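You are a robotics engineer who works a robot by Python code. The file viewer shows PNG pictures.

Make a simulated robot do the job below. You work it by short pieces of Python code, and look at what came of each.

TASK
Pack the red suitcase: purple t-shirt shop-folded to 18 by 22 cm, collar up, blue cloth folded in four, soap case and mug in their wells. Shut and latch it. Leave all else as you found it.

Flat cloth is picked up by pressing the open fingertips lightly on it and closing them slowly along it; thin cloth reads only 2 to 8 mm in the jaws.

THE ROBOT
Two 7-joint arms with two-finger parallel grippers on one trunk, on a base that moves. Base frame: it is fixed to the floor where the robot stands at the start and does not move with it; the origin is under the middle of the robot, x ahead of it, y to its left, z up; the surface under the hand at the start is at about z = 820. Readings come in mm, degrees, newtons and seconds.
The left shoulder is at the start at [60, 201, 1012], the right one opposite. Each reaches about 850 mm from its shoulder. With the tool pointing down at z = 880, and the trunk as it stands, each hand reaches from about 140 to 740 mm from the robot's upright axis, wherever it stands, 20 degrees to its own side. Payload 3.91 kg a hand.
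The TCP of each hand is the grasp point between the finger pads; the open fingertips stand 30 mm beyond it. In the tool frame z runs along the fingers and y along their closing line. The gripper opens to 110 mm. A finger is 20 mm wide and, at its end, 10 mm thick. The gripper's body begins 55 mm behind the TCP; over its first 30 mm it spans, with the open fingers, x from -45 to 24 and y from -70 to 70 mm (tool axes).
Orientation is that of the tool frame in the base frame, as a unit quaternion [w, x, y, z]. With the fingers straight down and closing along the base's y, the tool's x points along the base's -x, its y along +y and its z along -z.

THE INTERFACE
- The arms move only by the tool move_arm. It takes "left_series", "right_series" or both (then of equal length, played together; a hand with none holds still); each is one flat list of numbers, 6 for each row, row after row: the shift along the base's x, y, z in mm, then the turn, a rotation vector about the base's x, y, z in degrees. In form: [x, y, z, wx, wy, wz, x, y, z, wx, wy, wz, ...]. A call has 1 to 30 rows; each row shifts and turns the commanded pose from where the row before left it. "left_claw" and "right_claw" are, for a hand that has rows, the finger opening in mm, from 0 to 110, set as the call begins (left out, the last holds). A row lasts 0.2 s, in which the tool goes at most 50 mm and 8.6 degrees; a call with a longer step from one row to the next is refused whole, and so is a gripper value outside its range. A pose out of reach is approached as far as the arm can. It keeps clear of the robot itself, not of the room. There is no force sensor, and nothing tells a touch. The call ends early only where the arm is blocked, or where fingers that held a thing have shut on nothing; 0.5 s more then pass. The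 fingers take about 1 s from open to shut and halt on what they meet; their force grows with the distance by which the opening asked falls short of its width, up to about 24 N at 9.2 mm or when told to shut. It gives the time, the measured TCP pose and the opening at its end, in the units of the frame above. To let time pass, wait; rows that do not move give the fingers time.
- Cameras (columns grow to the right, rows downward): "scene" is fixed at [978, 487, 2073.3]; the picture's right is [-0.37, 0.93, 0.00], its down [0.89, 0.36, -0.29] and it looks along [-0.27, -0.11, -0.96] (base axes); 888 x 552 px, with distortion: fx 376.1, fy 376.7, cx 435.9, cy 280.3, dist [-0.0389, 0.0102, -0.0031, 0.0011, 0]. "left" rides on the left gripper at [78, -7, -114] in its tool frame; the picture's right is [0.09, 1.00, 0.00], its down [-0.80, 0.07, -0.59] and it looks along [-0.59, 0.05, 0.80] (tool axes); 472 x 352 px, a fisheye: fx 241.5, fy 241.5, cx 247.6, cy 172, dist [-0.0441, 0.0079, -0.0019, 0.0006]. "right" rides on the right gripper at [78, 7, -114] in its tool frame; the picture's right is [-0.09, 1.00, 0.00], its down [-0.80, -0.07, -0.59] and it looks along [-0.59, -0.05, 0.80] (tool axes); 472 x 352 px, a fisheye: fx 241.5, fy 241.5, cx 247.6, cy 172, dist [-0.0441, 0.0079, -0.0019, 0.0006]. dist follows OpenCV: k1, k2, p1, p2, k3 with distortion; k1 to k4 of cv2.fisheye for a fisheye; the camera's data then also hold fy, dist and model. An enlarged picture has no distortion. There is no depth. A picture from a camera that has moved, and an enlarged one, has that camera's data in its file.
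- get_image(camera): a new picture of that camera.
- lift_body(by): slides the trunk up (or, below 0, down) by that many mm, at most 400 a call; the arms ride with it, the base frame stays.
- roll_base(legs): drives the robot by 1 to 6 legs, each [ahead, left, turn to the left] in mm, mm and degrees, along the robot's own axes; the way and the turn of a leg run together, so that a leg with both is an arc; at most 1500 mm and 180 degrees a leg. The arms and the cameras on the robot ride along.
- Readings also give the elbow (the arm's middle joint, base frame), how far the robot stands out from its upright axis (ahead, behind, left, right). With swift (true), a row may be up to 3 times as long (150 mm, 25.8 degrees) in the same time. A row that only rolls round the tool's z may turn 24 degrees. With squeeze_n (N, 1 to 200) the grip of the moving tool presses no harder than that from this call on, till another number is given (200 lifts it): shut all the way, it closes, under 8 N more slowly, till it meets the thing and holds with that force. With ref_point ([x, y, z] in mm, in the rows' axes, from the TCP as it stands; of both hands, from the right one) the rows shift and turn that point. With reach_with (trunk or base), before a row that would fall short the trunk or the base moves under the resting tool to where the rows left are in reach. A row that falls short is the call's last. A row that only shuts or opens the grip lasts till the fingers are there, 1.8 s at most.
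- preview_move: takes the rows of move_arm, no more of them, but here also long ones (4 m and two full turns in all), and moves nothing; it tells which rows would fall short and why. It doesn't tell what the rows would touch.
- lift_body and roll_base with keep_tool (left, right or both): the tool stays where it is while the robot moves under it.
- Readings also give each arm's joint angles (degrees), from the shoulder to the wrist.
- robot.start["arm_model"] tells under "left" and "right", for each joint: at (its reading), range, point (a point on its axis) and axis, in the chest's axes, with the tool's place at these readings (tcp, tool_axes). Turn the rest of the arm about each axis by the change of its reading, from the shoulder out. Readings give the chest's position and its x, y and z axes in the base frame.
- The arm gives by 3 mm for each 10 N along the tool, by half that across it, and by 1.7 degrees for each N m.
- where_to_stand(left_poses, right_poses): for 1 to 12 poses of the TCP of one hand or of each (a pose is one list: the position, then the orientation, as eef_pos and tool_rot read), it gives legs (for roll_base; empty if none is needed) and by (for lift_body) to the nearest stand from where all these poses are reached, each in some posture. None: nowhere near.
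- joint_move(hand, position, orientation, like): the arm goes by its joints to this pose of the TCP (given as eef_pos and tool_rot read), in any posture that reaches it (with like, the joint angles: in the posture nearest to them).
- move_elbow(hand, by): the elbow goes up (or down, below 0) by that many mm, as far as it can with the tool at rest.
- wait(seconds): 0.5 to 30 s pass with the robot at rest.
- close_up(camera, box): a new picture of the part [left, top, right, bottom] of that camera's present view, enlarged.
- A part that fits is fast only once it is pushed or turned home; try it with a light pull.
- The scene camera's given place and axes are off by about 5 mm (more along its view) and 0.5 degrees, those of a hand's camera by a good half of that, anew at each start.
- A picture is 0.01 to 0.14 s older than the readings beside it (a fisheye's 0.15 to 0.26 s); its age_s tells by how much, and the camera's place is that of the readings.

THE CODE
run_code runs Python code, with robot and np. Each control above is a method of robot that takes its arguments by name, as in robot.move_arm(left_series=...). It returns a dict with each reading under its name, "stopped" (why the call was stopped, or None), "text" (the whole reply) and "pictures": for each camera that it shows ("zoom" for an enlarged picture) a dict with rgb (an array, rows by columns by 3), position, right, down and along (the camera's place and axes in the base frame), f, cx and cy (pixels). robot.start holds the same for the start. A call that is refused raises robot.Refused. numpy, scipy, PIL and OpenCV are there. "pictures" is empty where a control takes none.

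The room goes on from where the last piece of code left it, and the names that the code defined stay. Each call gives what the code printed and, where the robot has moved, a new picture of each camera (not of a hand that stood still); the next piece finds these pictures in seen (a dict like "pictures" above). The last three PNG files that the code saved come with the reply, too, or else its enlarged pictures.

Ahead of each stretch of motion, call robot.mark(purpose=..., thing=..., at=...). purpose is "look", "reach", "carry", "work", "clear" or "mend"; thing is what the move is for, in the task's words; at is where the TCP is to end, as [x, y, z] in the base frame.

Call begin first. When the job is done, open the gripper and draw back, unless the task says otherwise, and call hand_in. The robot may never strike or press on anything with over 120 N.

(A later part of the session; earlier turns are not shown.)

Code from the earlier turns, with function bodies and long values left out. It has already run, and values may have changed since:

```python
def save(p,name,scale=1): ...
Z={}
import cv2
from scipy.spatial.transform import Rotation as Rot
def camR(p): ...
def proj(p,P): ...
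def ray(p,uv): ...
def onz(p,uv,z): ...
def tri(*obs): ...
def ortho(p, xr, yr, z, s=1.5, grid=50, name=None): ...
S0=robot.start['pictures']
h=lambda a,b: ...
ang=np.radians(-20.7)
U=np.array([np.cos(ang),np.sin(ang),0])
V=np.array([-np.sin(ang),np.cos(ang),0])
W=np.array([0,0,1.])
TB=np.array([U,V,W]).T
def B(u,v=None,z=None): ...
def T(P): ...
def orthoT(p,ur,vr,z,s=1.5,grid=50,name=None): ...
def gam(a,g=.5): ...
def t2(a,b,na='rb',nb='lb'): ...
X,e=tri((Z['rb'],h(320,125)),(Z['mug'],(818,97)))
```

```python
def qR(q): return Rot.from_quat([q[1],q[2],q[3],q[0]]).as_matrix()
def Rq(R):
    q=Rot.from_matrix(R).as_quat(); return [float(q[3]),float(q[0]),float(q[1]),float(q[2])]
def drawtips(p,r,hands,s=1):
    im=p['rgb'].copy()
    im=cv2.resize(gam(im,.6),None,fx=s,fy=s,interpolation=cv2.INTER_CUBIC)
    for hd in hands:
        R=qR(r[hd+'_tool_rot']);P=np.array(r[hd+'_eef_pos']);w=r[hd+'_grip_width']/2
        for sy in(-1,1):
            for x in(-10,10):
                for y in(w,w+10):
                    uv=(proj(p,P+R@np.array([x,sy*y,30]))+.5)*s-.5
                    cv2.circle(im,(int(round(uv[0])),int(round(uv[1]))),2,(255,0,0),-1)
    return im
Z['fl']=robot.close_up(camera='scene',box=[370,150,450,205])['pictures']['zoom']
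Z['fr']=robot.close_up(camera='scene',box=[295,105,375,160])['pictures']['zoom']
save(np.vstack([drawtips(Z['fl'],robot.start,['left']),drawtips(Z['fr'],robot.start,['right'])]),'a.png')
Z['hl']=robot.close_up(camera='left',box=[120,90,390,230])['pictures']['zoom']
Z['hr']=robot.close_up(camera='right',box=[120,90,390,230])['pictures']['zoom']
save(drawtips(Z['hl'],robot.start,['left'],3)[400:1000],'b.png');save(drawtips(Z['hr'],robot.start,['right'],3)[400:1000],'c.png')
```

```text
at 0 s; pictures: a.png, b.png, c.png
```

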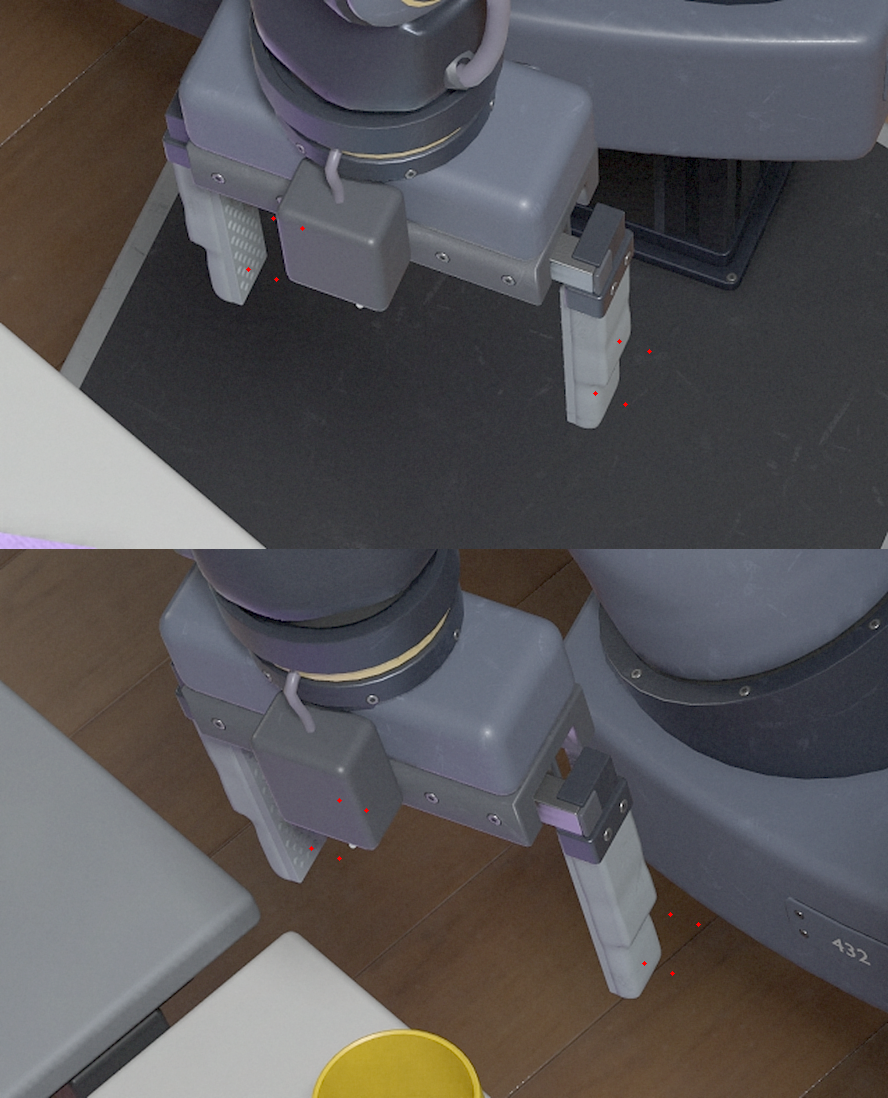

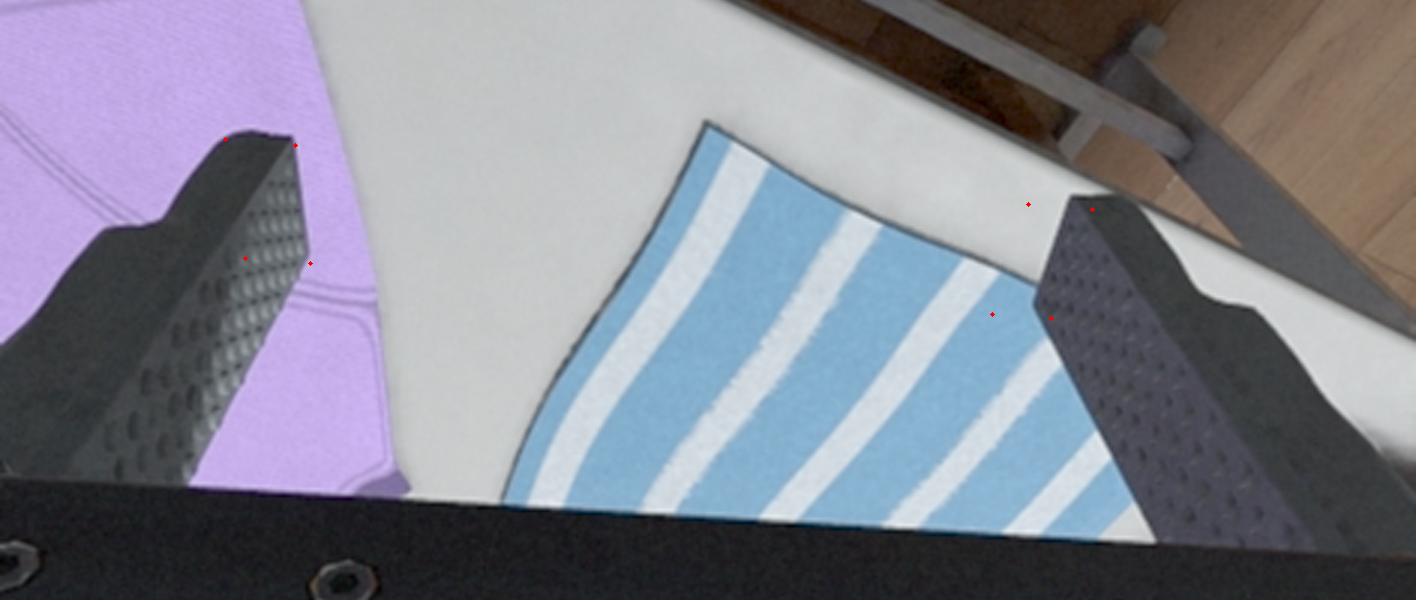

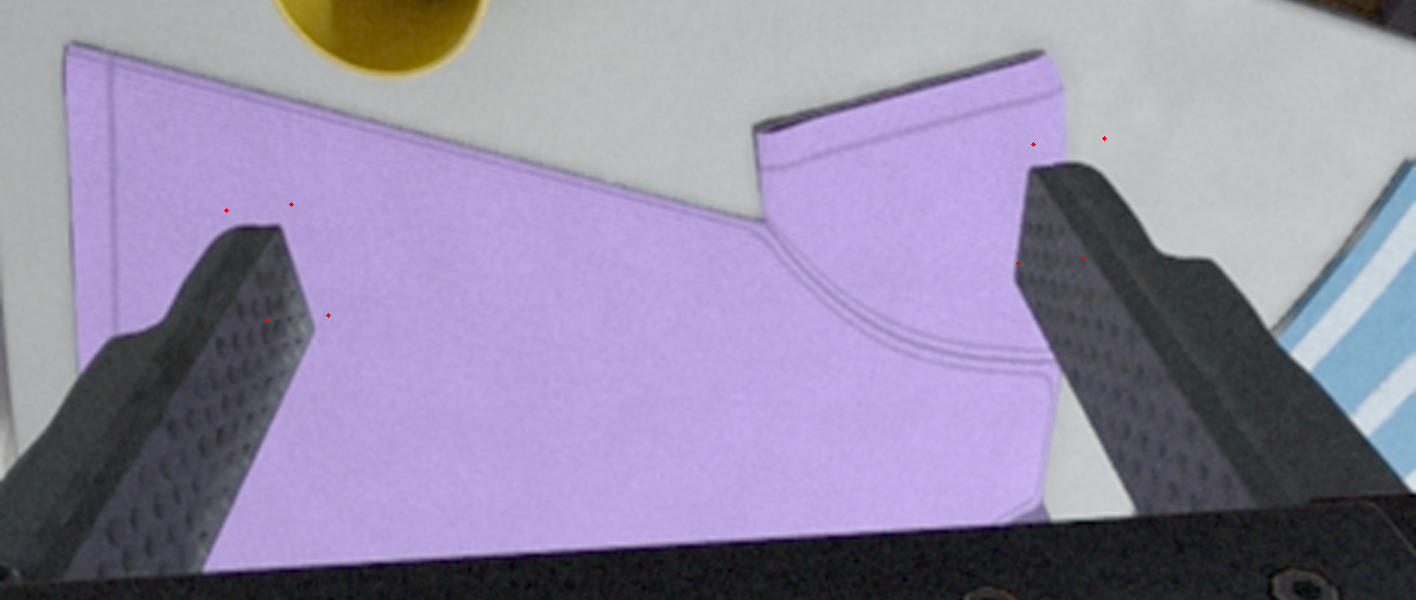

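```python
from scipy.optimize import least_squares
LAST=dict(robot.start)
def tag(p,cam,r=None):
    r=r or LAST
    p['cam']=cam
    if cam!='scene': p['Rt']=qR(r[cam+'_tool_rot']);p['Pt']=np.array(r[cam+'_eef_pos'])
    return p
for n in Z: tag(Z[n],'right' if n in('rz','rz2','rz3','rb','hr') else 'left' if n in('lz','lz2','lb','lb2','hl') else 'scene')
for c in S0: tag(S0[c],c)
CAL={c:np.zeros(6) for c in('scene','left','right')}
def cor(p,cal=None):
    c=(cal or CAL)[p['cam']]; Rt=p.get('Rt',np.eye(3)); q=dict(p)
    q['position']=p['position']+Rt@c[:3]
    dR=Rot.from_rotvec(Rt@np.radians(c[3:])).as_matrix()
    for k in('right','down','along'): q[k]=dR@p[k]
    return q
g3=lambda a,b:((a+.5)/3-.5,(b+400+.5)/3-.5)
def tp(hd,q,r=robot.start): return np.array(r[hd+'_eef_pos'])+qR(r[hd+'_tool_rot'])@np.array(q,float)
KNOWN=[] # (pic,uv,hand,reading,(sx,sy),sigma_mm)
for (sx,sy),uv in {(1,-1):(293,137),(-1,-1):(310,256),(1,1):(1072,197),(-1,1):(1034,303)}.items(): KNOWN.append((Z['hl'],g3(*uv),'left',robot.start,(sx,sy),.4))
for (sx,sy),uv in {(1,-1):(280,225),(-1,-1):(315,326),(1,1):(1030,168),(-1,1):(1016,279)}.items(): KNOWN.append((Z['hr'],g3(*uv),'right',robot.start,(sx,sy),.4))
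for (sx,sy),uv in {(-1,-1):(246,304),(1,-1):(266,254),(-1,1):(568,421)}.items(): KNOWN.append((Z['fl'],uv,'left',robot.start,(sx,sy),1.))
for (sx,sy),uv in {(-1,-1):(301,333),(-1,1):(611,444)}.items(): KNOWN.append((Z['fr'],uv,'right',robot.start,(sx,sy),1.))
PTS={ # name: (obs, height above table or None, sigma)
'slN1':([(Z['rz3'],h(101,404)),(Z['lz2'],h(167,321)),(Z['shirt'],(570,187))],5,1.),
'pit':([(Z['rz3'],h(110,501)),(Z['lz2'],h(205,417)),(Z['shirt'],(557,216))],4,1.),
'cl':([(Z['rz3'],h(838,433)),(Z['lz2'],h(817,451)),(Z['cloth'],(502,49))],2,1.),
'hem':([(Z['rz2'],h(233,608)),(Z['mug'],(114,308))],4,1.),
'col':([(Z['lz2'],h(567,755)),(Z['collar'],(531,224))],3,1.5),
'mug':([(Z['rz2'],h(548,521)),(Z['mug'],(398,235))],None,1.),
'432':([(Z['rb'],h(320,125)),(Z['mug'],(818,97))],None,1.),
's1':([(Z['rb'],h(205,270)),(Z['lb'],h(421,213))],None,2.),
's3':([(Z['rb'],h(263,368)),(Z['lb'],h(481,322))],None,2.),
's4':([(Z['rb'],h(493,357)),(Z['lb'],h(689,359))],None,2.),
's6':([(Z['rb'],h(574,288)),(Z['lb'],h(758,312))],None,2.),
}
ZT0=[820,4]
def BA(verbose=True):
    names=list(PTS)
    x0=np.r_[CAL['scene'],CAL['left'],CAL['right'],ZT0[0],0,0,0,np.concatenate([tri(*[(cor(p),uv) for p,uv in PTS[n][0]])[0] for n in names])]
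    def dev(p,uv,X):
        d=ray(p,uv);e=X-p['position'];e=e-d*(e@d);R=camR(p);return np.array([e@R[0],e@R[1],e@R[2]])
    def f(x):
        cal=dict(scene=x[:6],left=x[6:12],right=x[12:18]);zt=x[18];fg=x[19:22]
        r=[x[:3]/[4,4,7],x[3:6]/.4,x[6:9]/2.5,x[9:12]/.3,x[12:15]/2.5,x[15:18]/.3,[(zt-ZT0[0])/ZT0[1]],fg/[.5,1,1]]
        for p,uv,hd,rd,(sx,sy),s in KNOWN:
            r.append(dev(cor(p,cal),uv,tp(hd,[sx*(10+fg[0]),sy*(rd[hd+'_grip_width']/2+fg[1]),30+fg[2]],rd))/s)
        for i,n in enumerate(names):
            X=x[22+3*i:25+3*i];obs,hh,s=PTS[n]
            for p,uv in obs: r.append(dev(cor(p,cal),uv,X)/s)
            if hh is not None: r.append([(X[2]-zt-hh)/1.5])
        return np.concatenate(r)
    o=least_squares(f,x0,loss='soft_l1',f_scale=2);x=o.x
    CAL.update(scene=x[:6],left=x[6:12],right=x[12:18])
    if verbose:
        with np.printoptions(precision=2): print(CAL,'zt',x[18],'fg',x[19:22],'cost',o.cost)
        for i,n in enumerate(names): print(n,T(x[22+3*i:25+3*i]),tri(*[(cor(p),uv) for p,uv in PTS[n][0]])[1])
    return x[18]
zt=BA()
def sp(p,uv,z): return T(onz(cor(p),uv,z))
for n,uv in dict(hemN=(414,91),hemF=(205,267),pitN=(557,216),slN1=(570,187),slN2=(657,201),shN=(627,304),colN=(597,378),colF=(528,444),shF=(447,476),slF2=(326,511),slF1=(312,420),pitF=(345,405),tc1=(474,13),tc2=(101,325)).items():
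    print(n,sp(Z['shirt'],uv,zt+3))
for uv in [(502,49),(723,233),(515,457),(291,257)]: print(sp(Z['cloth'],uv,zt+2))
for uv in [(583,150),(291,501)]: print(sp(Z['case'],uv,zt))
```

```text
{'scene': array([-3.74, -0.82, -1.46,  0.2 ,  0.38, -0.3 ]), 'left': array([-3.51, -2.32,  4.31,  0.05, -0.22,  0.31]), 'right': array([ 2.33,  1.51, -0.46,  0.11,  0.17, -0.11])} zt 818.8917916004169 fg [-0.49  1.2  -0.57] cost 12.907229314301745
slN1 [438.6 104.9 824.8] [0.7, 0.6, 0.6]
pit [474.4 120.1 822. ] [0.8, 0.3, 0.6]
cl [381.4 349.  821.1] [0.5, 0.4, 0.1]
hem [ 475.6 -142.6  822.9] [0.1, 0.1]
col [589.9 307.6 821.5] [0.2, 0.2]
mug [392.4 -28.1 897.4] [0.1, 0.1]
432 [191.8 -12.  801. ] [0.2, 0.2]
s1 [ 180.  -160.7  243.9] [0.2, 0.2]
s3 [242.5 -82.1 240.9] [0.5, 0.5]
s4 [158.3 177.  244.1] [0.3, 0.3]
s6 [ 79.7 240.  242.5] [0.1, 0.1]
hemN [ 475.5 -140.9  821.9]
hemF [ 807.5 -142.8  821.9]
pitN [475.2 119.9 821.9]
slN1 [436.9 103.  821.9]
slN2 [378.3 195.7 821.9]
shN [499.6 265.8 821.9]
colN [589.2 306.5 821.9]
colF [698.7 305.6 821.9]
shF [786.7 265.3 821.9]
slF2 [905.7 195.1 821.9]
slF1 [846.4 100.7 821.9]
pitF [808.9 114.8 821.9]
tc1 [ 345.3 -171.1  821.9]
tc2 [ 937.5 -174.   821.9]
[381.4 348.8 820.9]
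[378.5 599.  820.9]
[631.1 599.8 820.9]
[634.7 348.9 820.9]
[349.9 954.5 818.9]
[946.2 950.7 818.9]
at 0 s; pictures: none, as the robot has not moved
```

```python
ZT=819.0
CMD={}
def upd(r,sync=False):
    global LAST
    LAST={**LAST,**{k:v for k,v in r.items() if k!='pictures'}}
    for c,p in r.get('pictures',{}).items():
        if c in('scene','left','right'): tag(p,c)
    if sync:
        for hd in('left','right'): CMD[hd]=(np.array(LAST[hd+'_eef_pos'],float),qR(LAST[hd+'_tool_rot']))
    return r
def tip(hd,cmd=False):
    P,R=CMD[hd] if cmd else (np.array(LAST[hd+'_eef_pos']),qR(LAST[hd+'_tool_rot']))
    return T(P+30*R[:,2])
def status():
    print('t',LAST['time'],'stopped',LAST['stopped'])
    for hd in('left','right'):
        R=qR(LAST[hd+'_tool_rot'])
        print(hd,'tip',tip(hd),'cmd',tip(hd,True),'dR %.1f'%np.degrees(Rot.from_matrix(R@CMD[hd][1].T).magnitude()),'w',LAST[hd+'_grip_width'],'q',LAST[hd+'_joint angles'])
    x,y,a=LAST['robot x, y, heading'];print('base',T([x,y,0])[:2],a,'chest z',LAST['chest position'][2])
def leg(u,v,hdg=-20.7):
    x,y,a=LAST['robot x, y, heading'];d=B(u,v,0)[:2]-[x,y];th=np.radians(hdg-a);m=np.radians(a)+th/2
    d=np.array([[np.cos(m),np.sin(m)],[-np.sin(m),np.cos(m)]])@d/np.sinc(th/2/np.pi)
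    return [float(d[0]),float(d[1]),float(hdg-a)]
R0=np.array([[-1,0,0],[0,1,0],[0,0,-1.]])
def ori(yaw=0,lu=0,lv=0):
    # yaw about z from 'closing along v, camera to robot'; lu/lv: the body leans toward +u / +v
    return TB@Rot.from_rotvec(np.radians([-lv,lu,0])).as_matrix()@Rot.from_euler('z',yaw,degrees=True).as_matrix()@R0
def pose(u,v,z,yaw=0,lu=0,lv=0):
    R=ori(yaw,lu,lv);return (B(u,v,z)-30*R[:,2],R)
def rows(hd,poses):
    P,R=CMD[hd];out=[]
    for P2,R2 in poses:
        out+=list(P2-P)+list(np.degrees(Rot.from_matrix(R2@R.T).as_rotvec()));P,R=P2,R2
    return [float(x) for x in out]
def cur(hd):
    P,R=CMD[hd];t=T(P+30*R[:,2]);M=TB.T@R@R0.T
    zz=M[:,2];a=np.degrees(np.arccos(np.clip(zz[2],-1,1)));n=np.hypot(zz[0],zz[1])
    lu,lv=(a*zz[0]/n,a*zz[1]/n) if n>1e-9 else (0,0)
    Y=Rot.from_rotvec(np.radians([-lv,lu,0])).as_matrix().T@M
    yaw=np.degrees(np.arctan2(Y[1,0],Y[0,0]))
    if hd in YAW: yaw+=360*round((YAW[hd]-yaw)/360)
    return np.array([*t,yaw,lu,lv])
YAW={}
from scipy.interpolate import PchipInterpolator
def plan(step=38,rstep=7.5,ease=True,**wp):
    # wp: hand -> list of waypoints [u,v,z,yaw,lu,lv] of the fingertip centre (same count for both)
    W_={hd:np.array([cur(hd)]+[list(w)+[0]*(6-len(w)) for w in ws],float) for hd,ws in wp.items()}
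    seg=np.max([np.maximum(np.linalg.norm(np.diff(w[:,:3],axis=0),axis=1)/step,np.linalg.norm(np.diff(w[:,3:],axis=0),axis=1)/rstep) for w in W_.values()],axis=0)
    s=np.r_[0,np.cumsum(np.maximum(seg,.3))]
    F={hd:(PchipInterpolator(s,w) if len(s)>2 else (lambda t,w=w:w[0]+np.outer(t/s[-1],w[1]-w[0]))) for hd,w in W_.items()}
    n=max(1,int(np.ceil(s[-1]))+(1 if ease and s[-1]>1.5 else 0))
    while True:
        d=np.ones(n)
        if ease and n>2: d[0]=d[-1]=.5
        t=np.cumsum(d)/d.sum()*s[-1]
        out={hd:[pose(*x) for x in F[hd](t)] for hd in F}
        a=np.vstack([np.array(rows(hd,out[hd])).reshape(-1,6) for hd in out])
        if np.linalg.norm(a[:,:3],axis=1).max()<49 and np.linalg.norm(a[:,3:],axis=1).max()<8.5: break
        n+=1
    for hd in out: out[hd]=(out[hd],W_[hd][-1,3])
    return out
def prev(pl):
    n=len(next(iter(pl.values()))[0])
    k=int(np.ceil(n/30))
    r=robot.preview_move(**{hd+'_series':rows(hd,(p[0][k-1::k]+([p[0][-1]] if n%k else []))) for hd,p in pl.items()});print(n,'rows:',r['text'][:900]);return r
def run(pl,lc=None,rc=None,**kw):
    n=len(next(iter(pl.values()))[0]);k=int(np.ceil(n/30));m=int(np.ceil(n/k))
    for i in range(0,n,m):
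        a={hd+'_series':rows(hd,p[0][i:i+m]) for hd,p in pl.items()}
        if lc is not None:a['left_claw']=lc
        if rc is not None:a['right_claw']=rc
        r=upd(robot.move_arm(**a,**kw))
        for hd,p in pl.items(): CMD[hd]=p[0][i:i+m][-1]
        if r['stopped']:
            print('STOPPED',r['stopped']);print(r['text']);return r
    for hd,p in pl.items(): YAW[hd]=p[1]
    return r
def go(lc=None,rc=None,step=38,rstep=7.5,kw={},**wp): return run(plan(step,rstep,**wp),lc,rc,**kw)
def mark(p,t,q): robot.mark(purpose=p,thing=t,at=[float(x) for x in B(q[0],q[1],q[2]+30)])
def zoom(cam,box,name=None,s=1,g=1):
    p=tag(robot.close_up(camera=cam,box=[int(b) for b in box])['pictures']['zoom'],cam)
    if name: save(gam(p['rgb'],g) if g!=1 else p,name,s)
    return p
def boxT(p,ur,vr,z):
    uv=proj(cor(p),np.array([B(u,v,z) for u in ur for v in vr]));H,W_=p['rgb'].shape[:2]
    return [max(0,uv[:,0].min()),max(0,uv[:,1].min()),min(W_,uv[:,0].max()),min(H,uv[:,1].max())]
def top(ur,vr,z=None,s=2,name='o.png',grid=50):
    z=z or ZT+3;p=zoom('scene',boxT(S0['scene'],ur,vr,z));orthoT(cor(p),ur,vr,z,s,grid,name);return p
mark('reach','purple t-shirt',[412,180,ZT])
l=leg(115,115);print(l)
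r=upd(robot.roll_base(legs=[l]),True);status();print(r['text'])
```

```text
[134.9109068630966, 92.89319374691068, -20.5]
t 1.9 stopped None
left tip [ 525.8  288.5 1024.7] cmd [ 525.8  288.5 1024.7] dR 0.0 w 110.0 q [-16.2, 12.7, 2.0, 97.2, -19.9, 77.5, 23.8]
right tip [ 480.3   28.  1052.6] cmd [ 480.3   28.  1052.6] dR 0.0 w 110.0 q [-28.9, 12.5, 5.3, 98.0, -17.8, 81.7, 38.4]
base [111. 114.] -20.8 chest z 1011.8
time: 1.9
left_eef_pos: [594.0, 84.0, 1054.7]
left_tool_rot: [-0.002, 0.181, 0.983, 0.0]
left_grip_width: 110.0
left_joint angles: [-16.2, 12.7, 2.0, 97.2, -19.9, 77.5, 23.8]
left_elbow: [376.0, 298.0, 1329.0]
right_eef_pos: [459.3, -143.5, 1082.6]
right_tool_rot: [-0.002, 0.178, 0.984, -0.001]
right_grip_width: 110.0
right_joint angles: [-28.9, 12.5, 5.3, 98.0, -17.8, 81.7, 38.4]
right_elbow: [164.0, -238.0, 1334.0]
trunk travel left (down, up): [-456.0, 134.0]
robot x, y, heading: [144.1, 67.4, -20.8]
stands out: [460.0, 290.0, 370.0, 350.0]
chest position: [149.8, 68.8, 1011.8]
chest axes: [[0.9347, -0.3556, -0.0016], [0.3556, 0.9347, -0.0003], [0.0016, -0.0003, 1.0]]
at 2 s; pictures: scene, right, left
```

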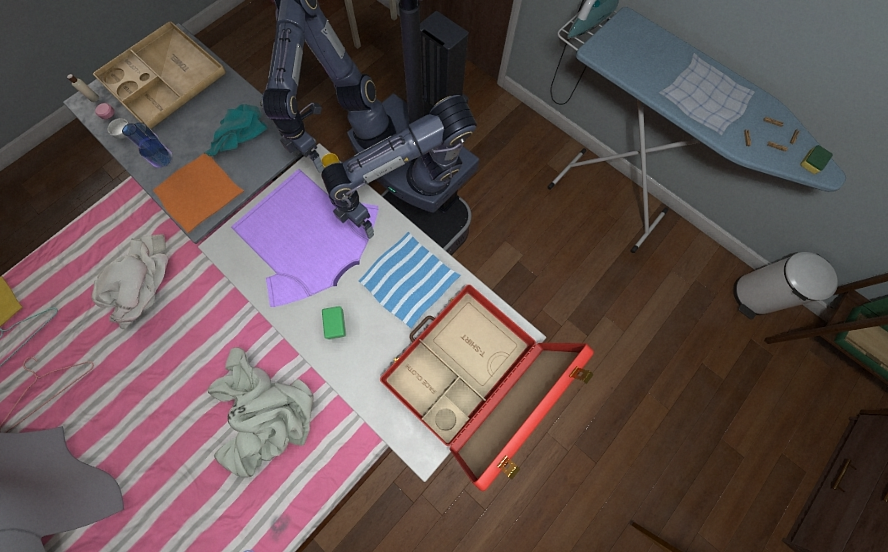

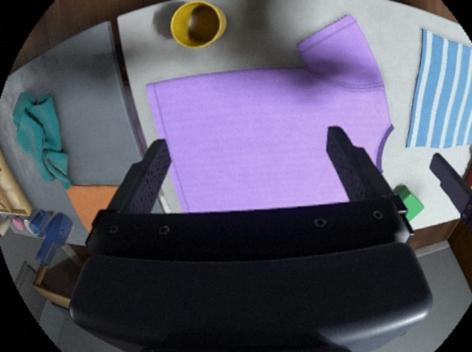

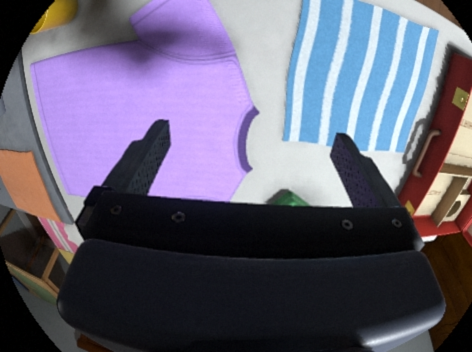

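```python
S1={c:tag(dict(seen[c]),c) for c in seen}
a=orthoT(cor(S1['left']),(340,760),(-200,650),ZT+3,1.5);b=orthoT(cor(S1['right']),(340,760),(-200,650),ZT+3,1.5)
save(np.vstack([a,b]),'o.png')
Z['l1']=zoom('left',[380,20,472,250],'a.png',2,.7)
prev(plan(left=[[412,180,ZT+20],[412,180,ZT],[550,180,ZT+110,0,15],[688,180,ZT+12,0,30]],right=[[487,-112,ZT+20],[487,-112,ZT],[550,-112,ZT+55,0,15],[613,-112,ZT+12,0,30]]));
```

```text
19 rows: every row is in reach
at 2 s; pictures: scene, o.png, a.png
```

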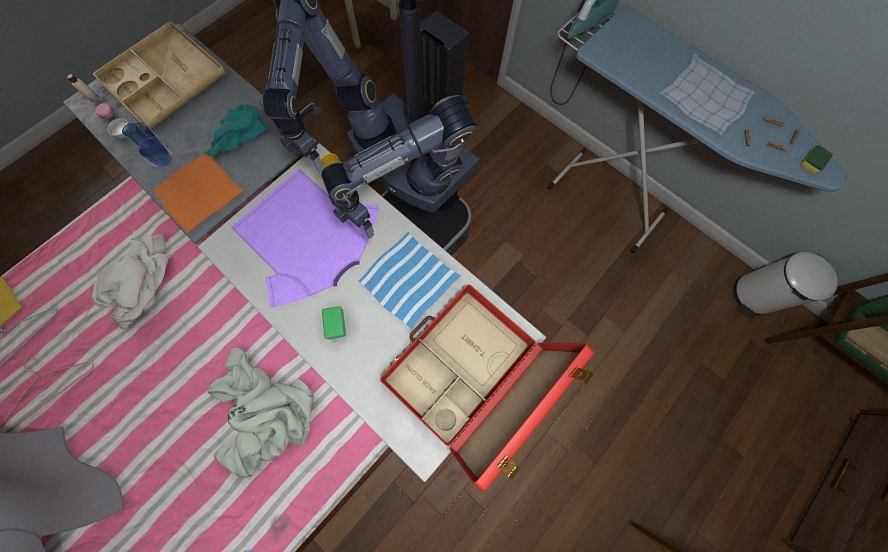

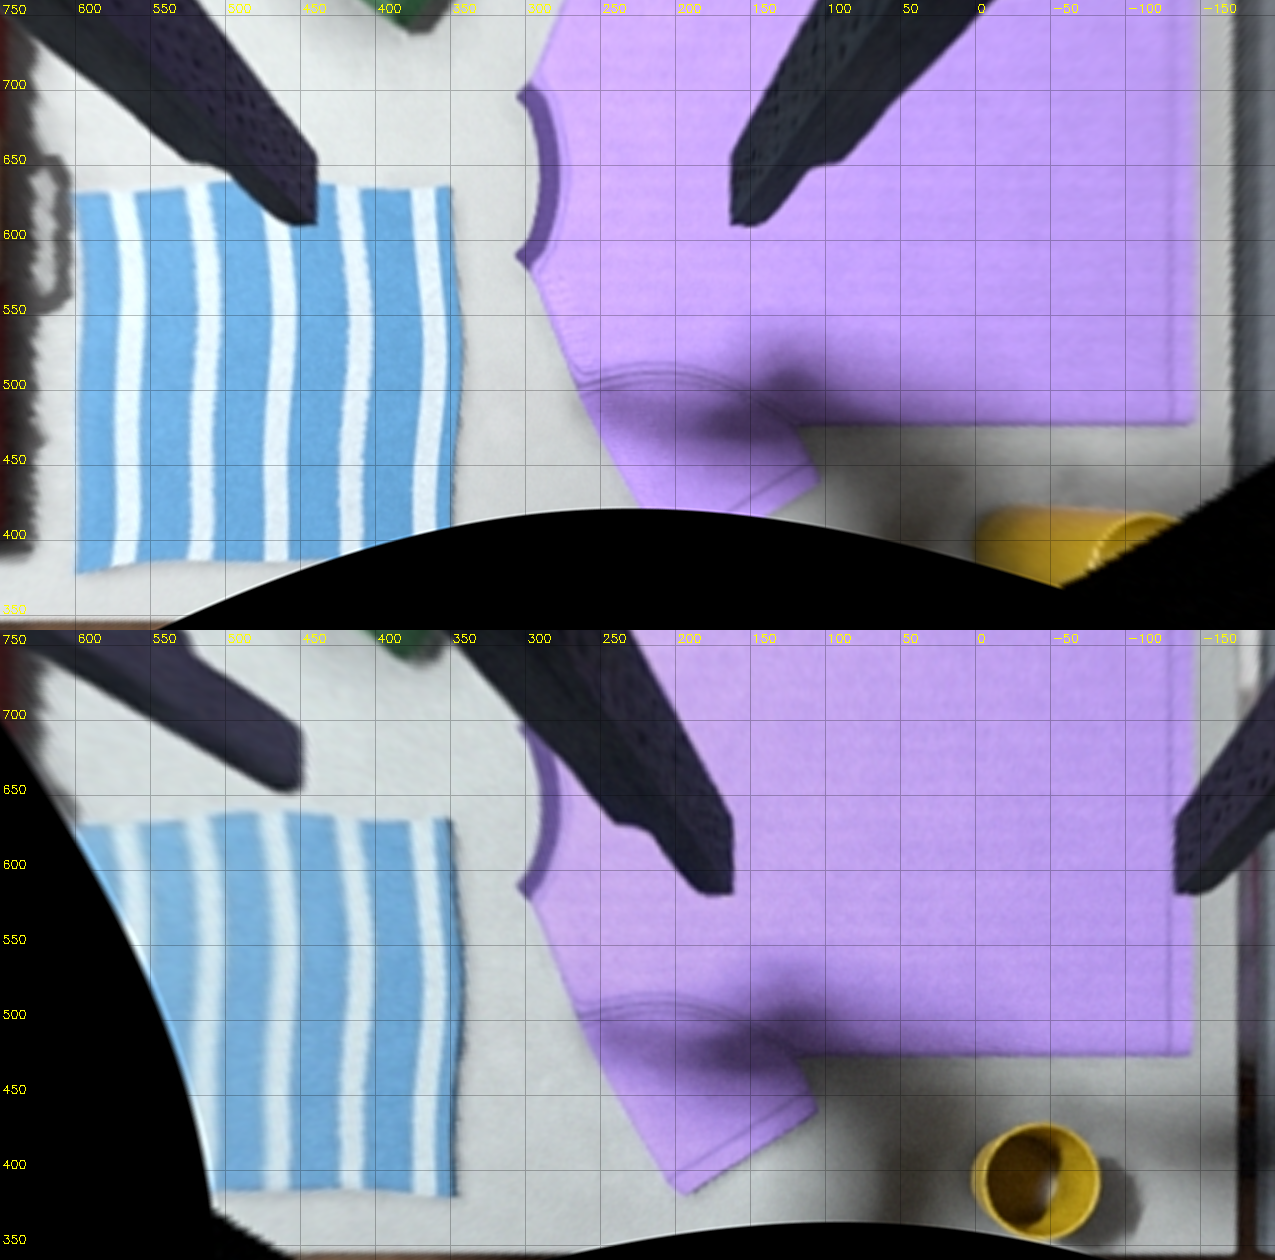

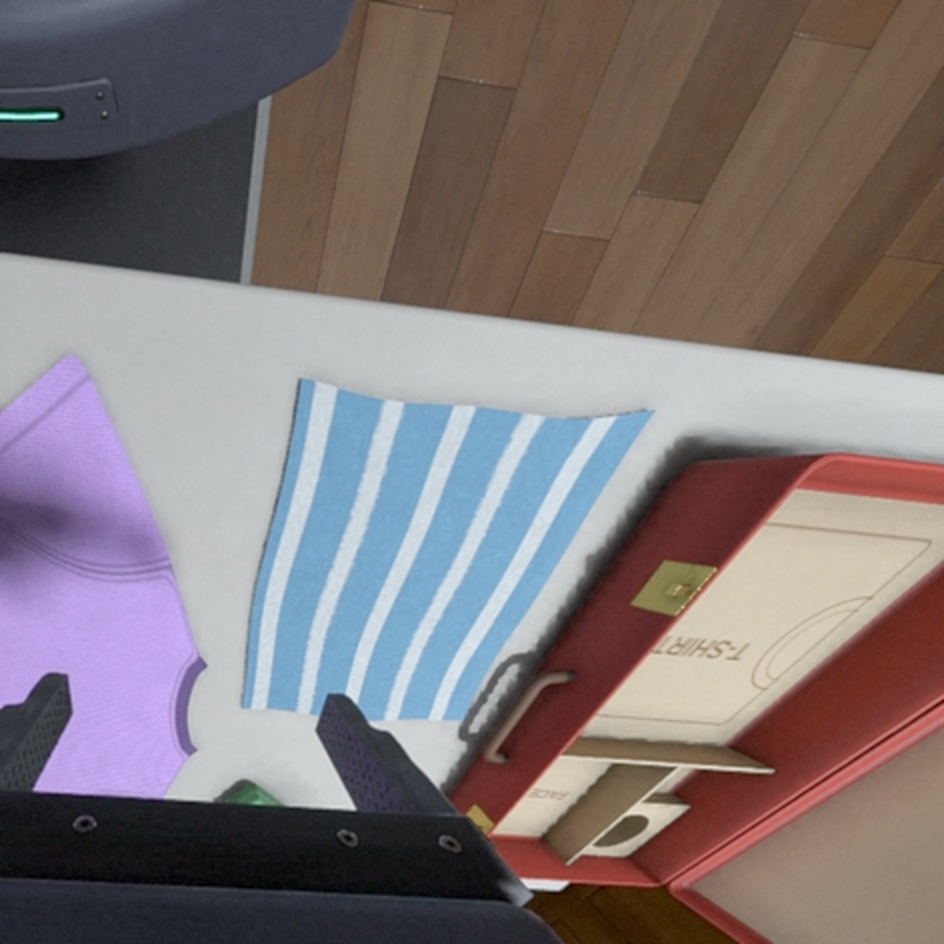

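```python
mark('reach','purple t-shirt',[414,180,ZT])
go(50,50,left=[[425,192,ZT+80],[414,180,ZT+9]],right=[[490,-98,ZT+110],[487,-108,ZT+9]]);status()
def hz(hd,name=None,s=2,g=.8): return zoom(hd,[150,70,345,215],name,s,g)
a=hz('left');b=hz('right');save(np.hstack([drawtips(cor(a),LAST,['left'],1.6),drawtips(cor(b),LAST,['right'],1.6)]),'a.png')
```

```text
t 4.5 stopped None
left tip [412.8 179.5 828.3] cmd [414. 180. 828.] dR 0.1 w 50.2 q [-30.0, 29.9, 2.2, 129.4, -32.0, 35.9, 60.6]
right tip [ 486.2 -108.4  828.4] cmd [ 487. -108.  828.] dR 0.2 w 50.2 q [-7.4, 23.0, -9.5, 122.0, -27.3, 37.9, 20.4]
base [110.8 114. ] -20.8 chest z 1011.8
at 5 s; pictures: scene, right, left, a.png
```

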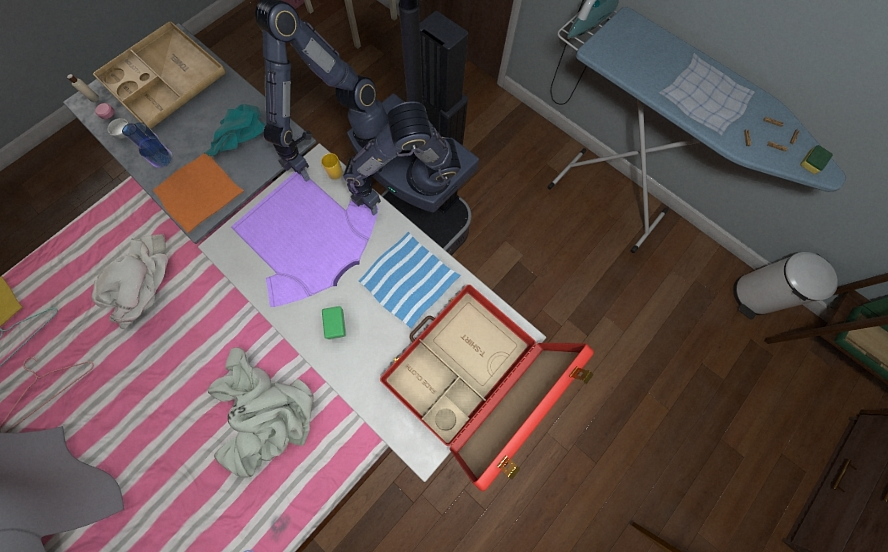

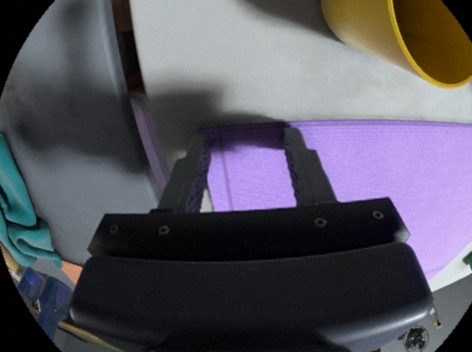

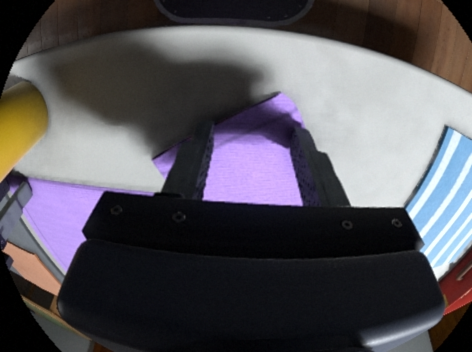

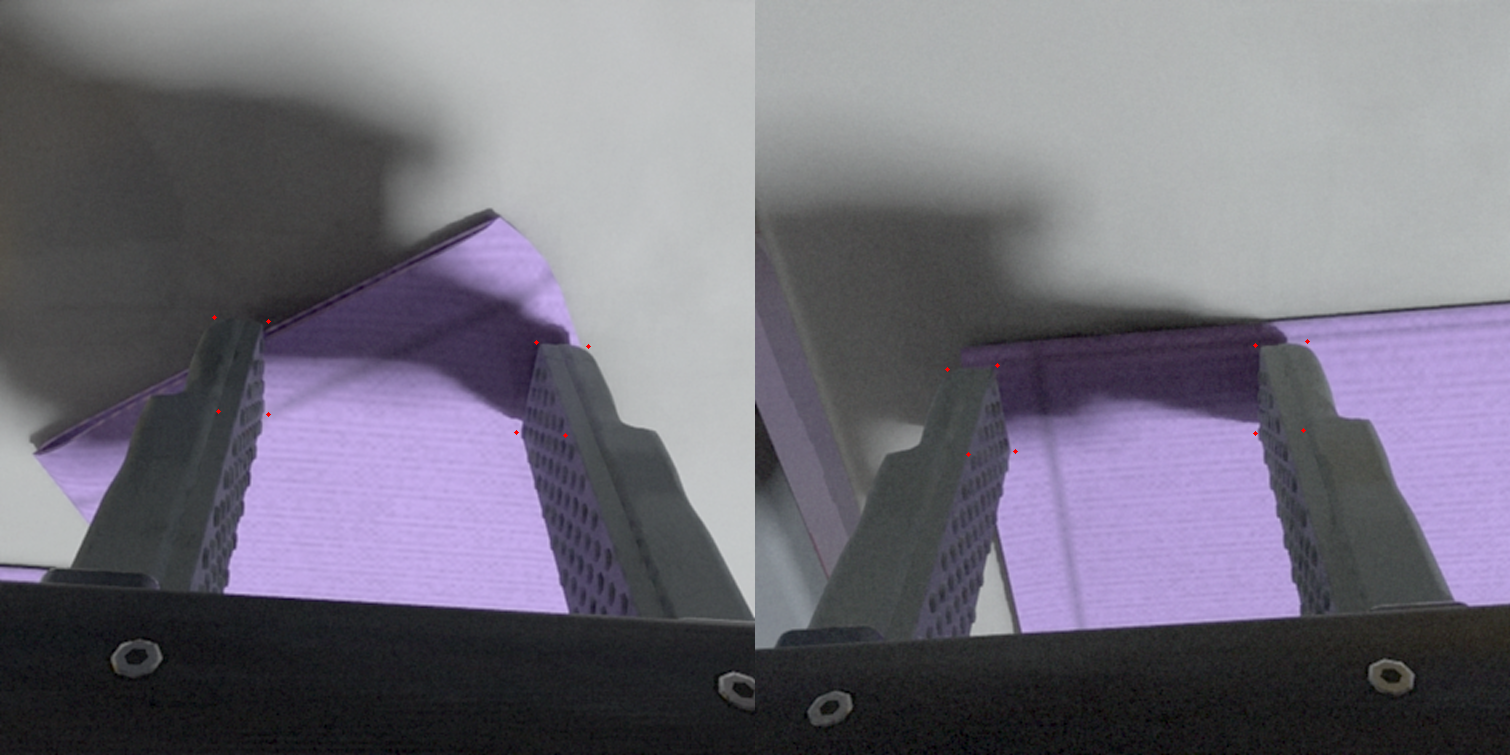

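```python
go(step=5,left=[[414,180,ZT]],right=[[486,-108,ZT]]);status()
def both(name='a.png',s=1.6):
    a=hz('left');b=hz('right');save(np.hstack([cv2.resize(gam(x['rgb'],.7),None,fx=s,fy=s,interpolation=cv2.INTER_CUBIC) for x in(a,b)]),name);return a,b
both();
```

```text
t 5.5 stopped None
left tip [413.4 179.4 822. ] cmd [414. 180. 819.] dR 0.3 w 50.2 q [-30.0, 31.1, 1.5, 129.6, -32.8, 34.3, 61.0]
right tip [ 485.5 -108.6  822.6] cmd [ 486. -108.  819.] dR 0.3 w 50.2 q [-7.4, 23.9, -10.0, 122.4, -28.0, 36.3, 21.1]
base [110.8 114. ] -20.8 chest z 1012.2
at 6 s; pictures: scene, right, left, a.png
```

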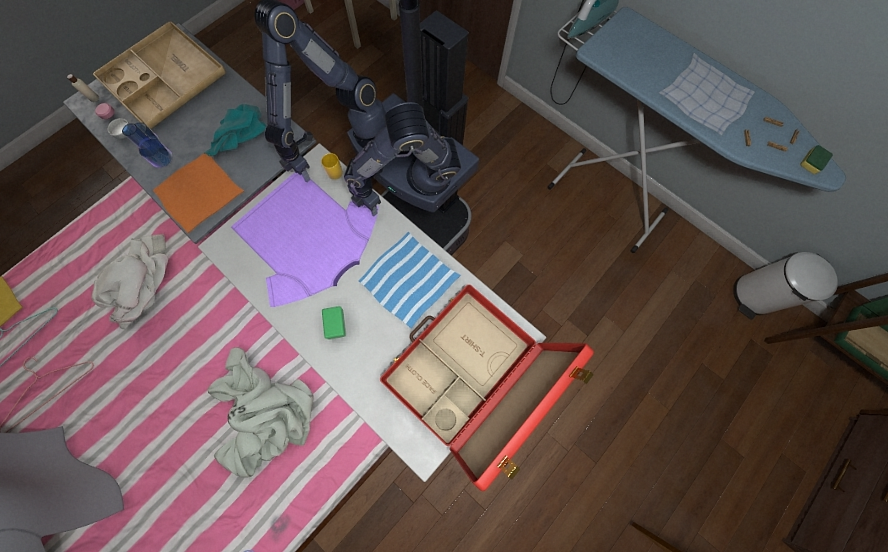

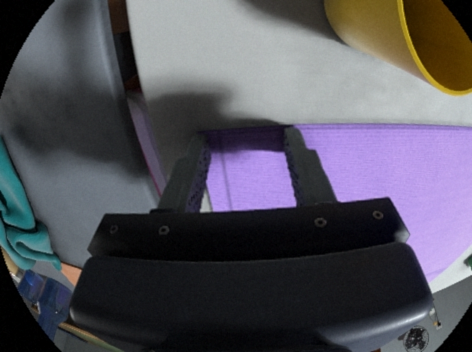

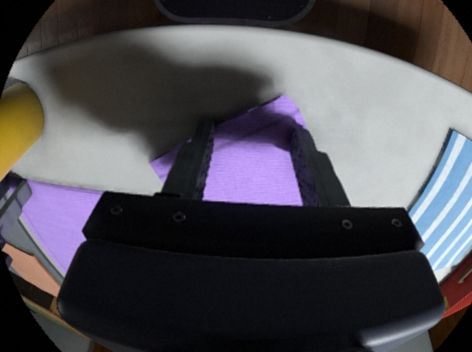

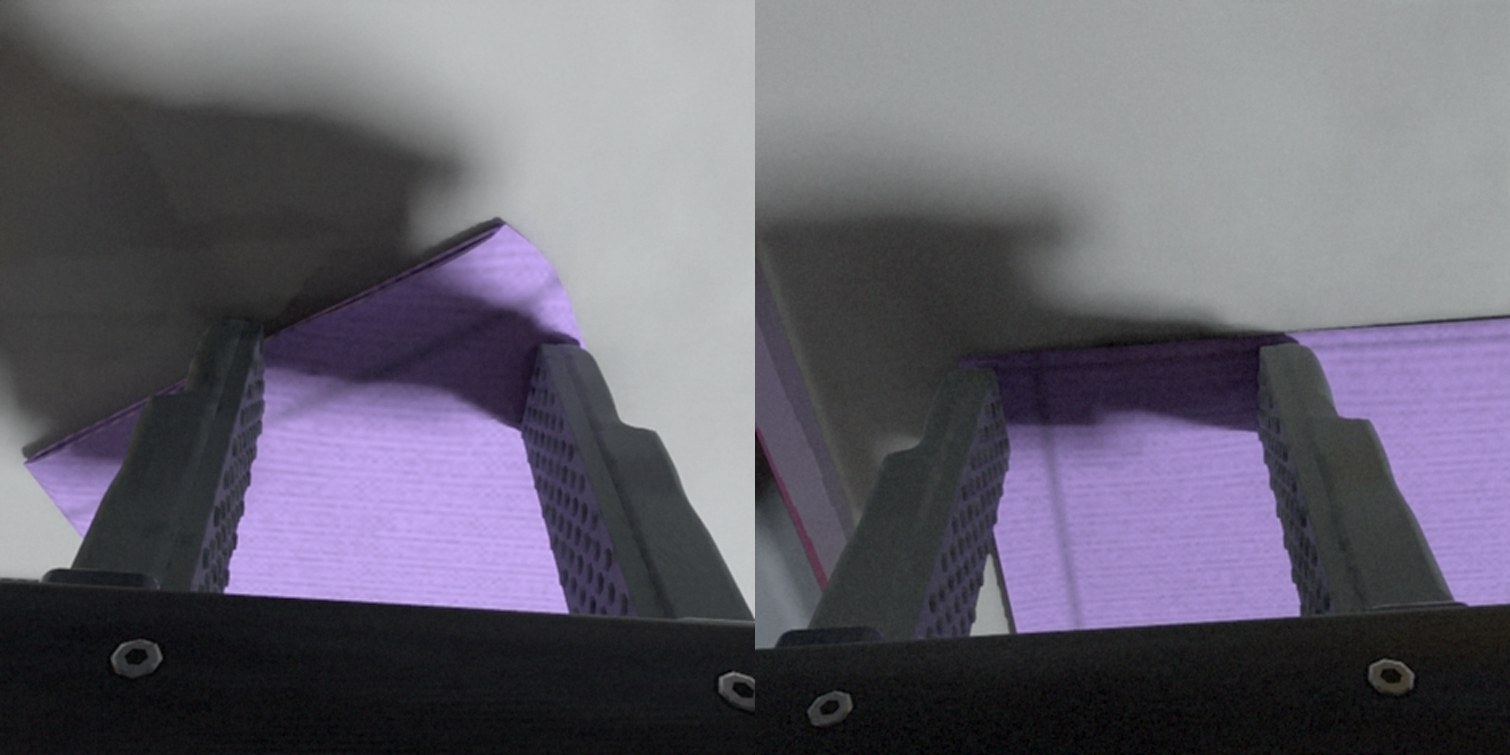

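```python
def hold(hd,n,d=(0,0,0),wts=None):
    P,R=CMD[hd];w=np.cumsum(wts if wts is not None else np.ones(n));w=w/w[-1]
    return ([(P+B(d)*x,R) for x in w],cur(hd)[3])
mark('work','purple t-shirt',[414,170,ZT])
run(dict(left=hold('left',2,(0,-4,1),[.3,.7]),right=hold('right',2,(0,8,1),[.3,.7])),34,34)
run(dict(left=hold('left',2,(0,-4,0),[.3,.7]),right=hold('right',2,(0,7,0),[.3,.7])),20,20)
status();both();
```

```text
t 7.7 stopped None
left tip [413.7 171.2 822.3] cmd [414. 172. 820.] dR 0.3 w 18.7 q [-31.2, 31.9, 1.8, 128.7, -32.4, 34.7, 62.1]
right tip [485.5 -93.6 822.7] cmd [486. -93. 820.] dR 0.3 w 19.7 q [-9.9, 24.7, -9.7, 122.6, -28.0, 36.4, 24.2]
base [110.8 114. ] -20.8 chest z 1011.9
at 8 s; pictures: scene, right, left, a.png
```

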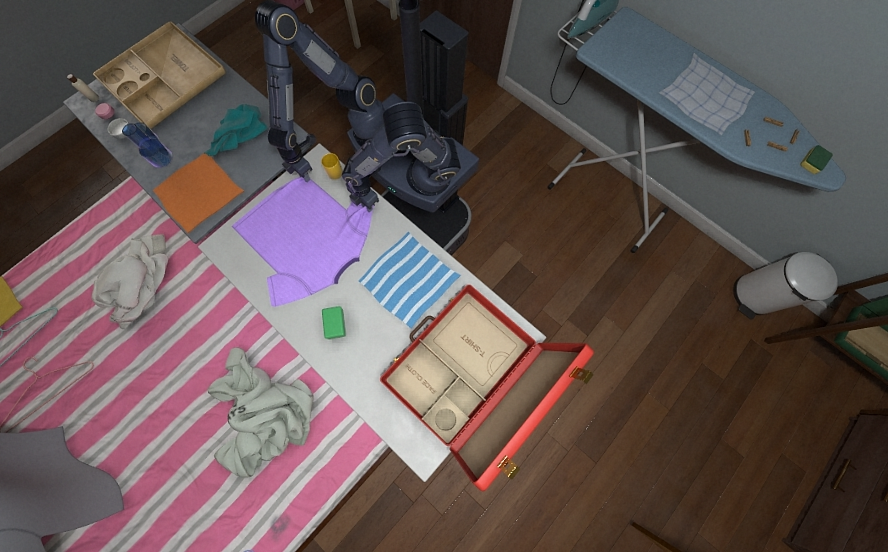

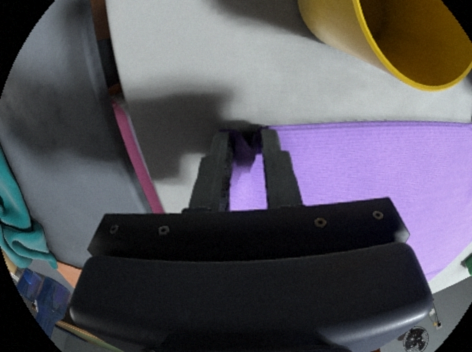

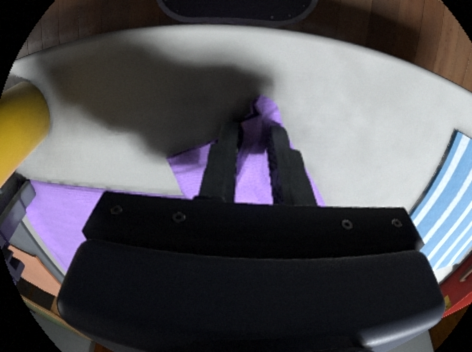

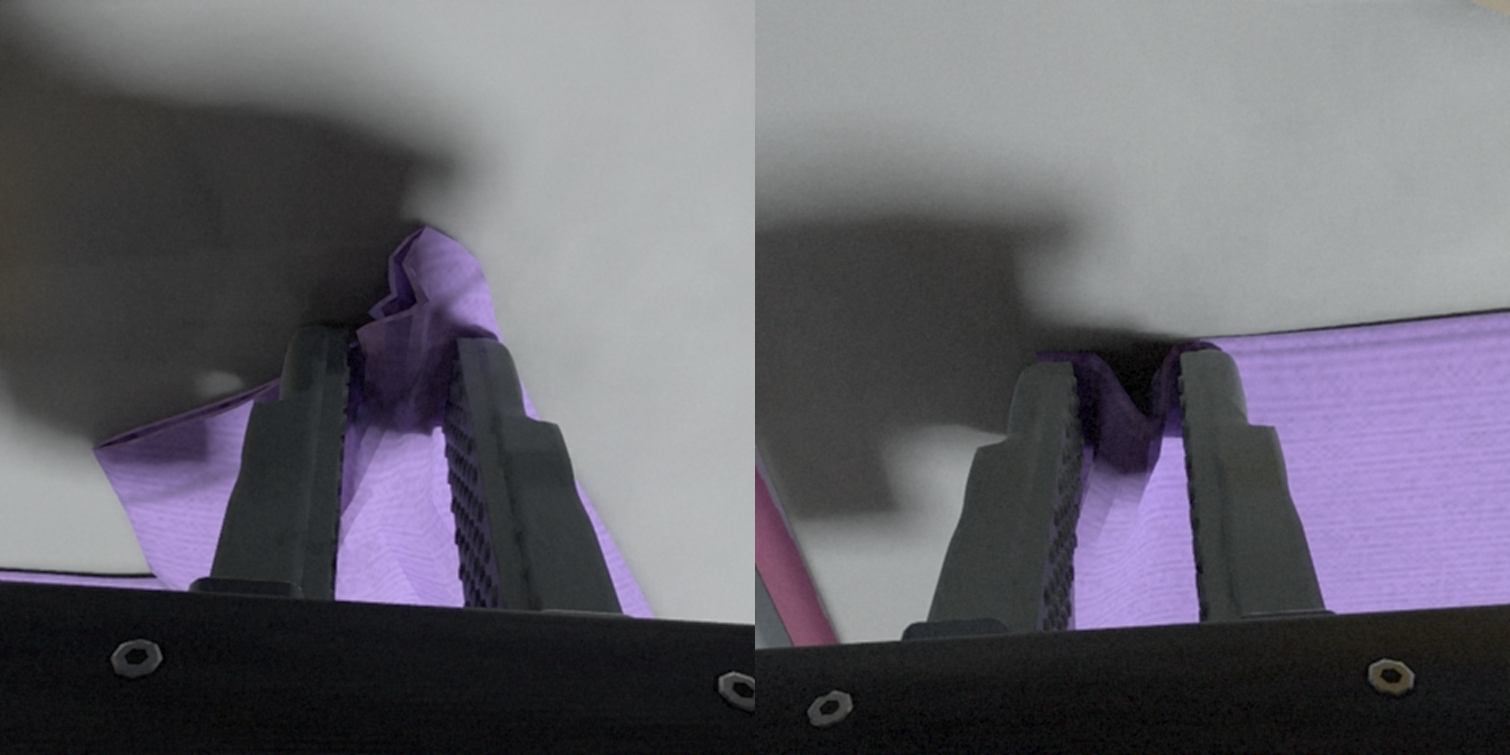

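```python
run(dict(left=hold('left',3,(0,0,.5)),right=hold('right',3,(0,3,.5))),0,0)
status();both();p=top((340,940),(-180,360),s=1.8)
```

```text
t 9.1 stopped None
left tip [413.8 171.1 822.4] cmd [414.  172.  820.5] dR 0.1 w 3.8 q [-31.1, 31.9, 1.9, 128.5, -32.2, 35.0, 61.8]
right tip [485.2 -90.7 822.8] cmd [486.  -90.  820.5] dR 0.3 w 3.5 q [-10.4, 24.9, -9.7, 122.6, -28.0, 36.5, 24.7]
base [110.8 114. ] -20.8 chest z 1011.8
at 9 s; pictures: scene, right, left, a.png, o.png
```

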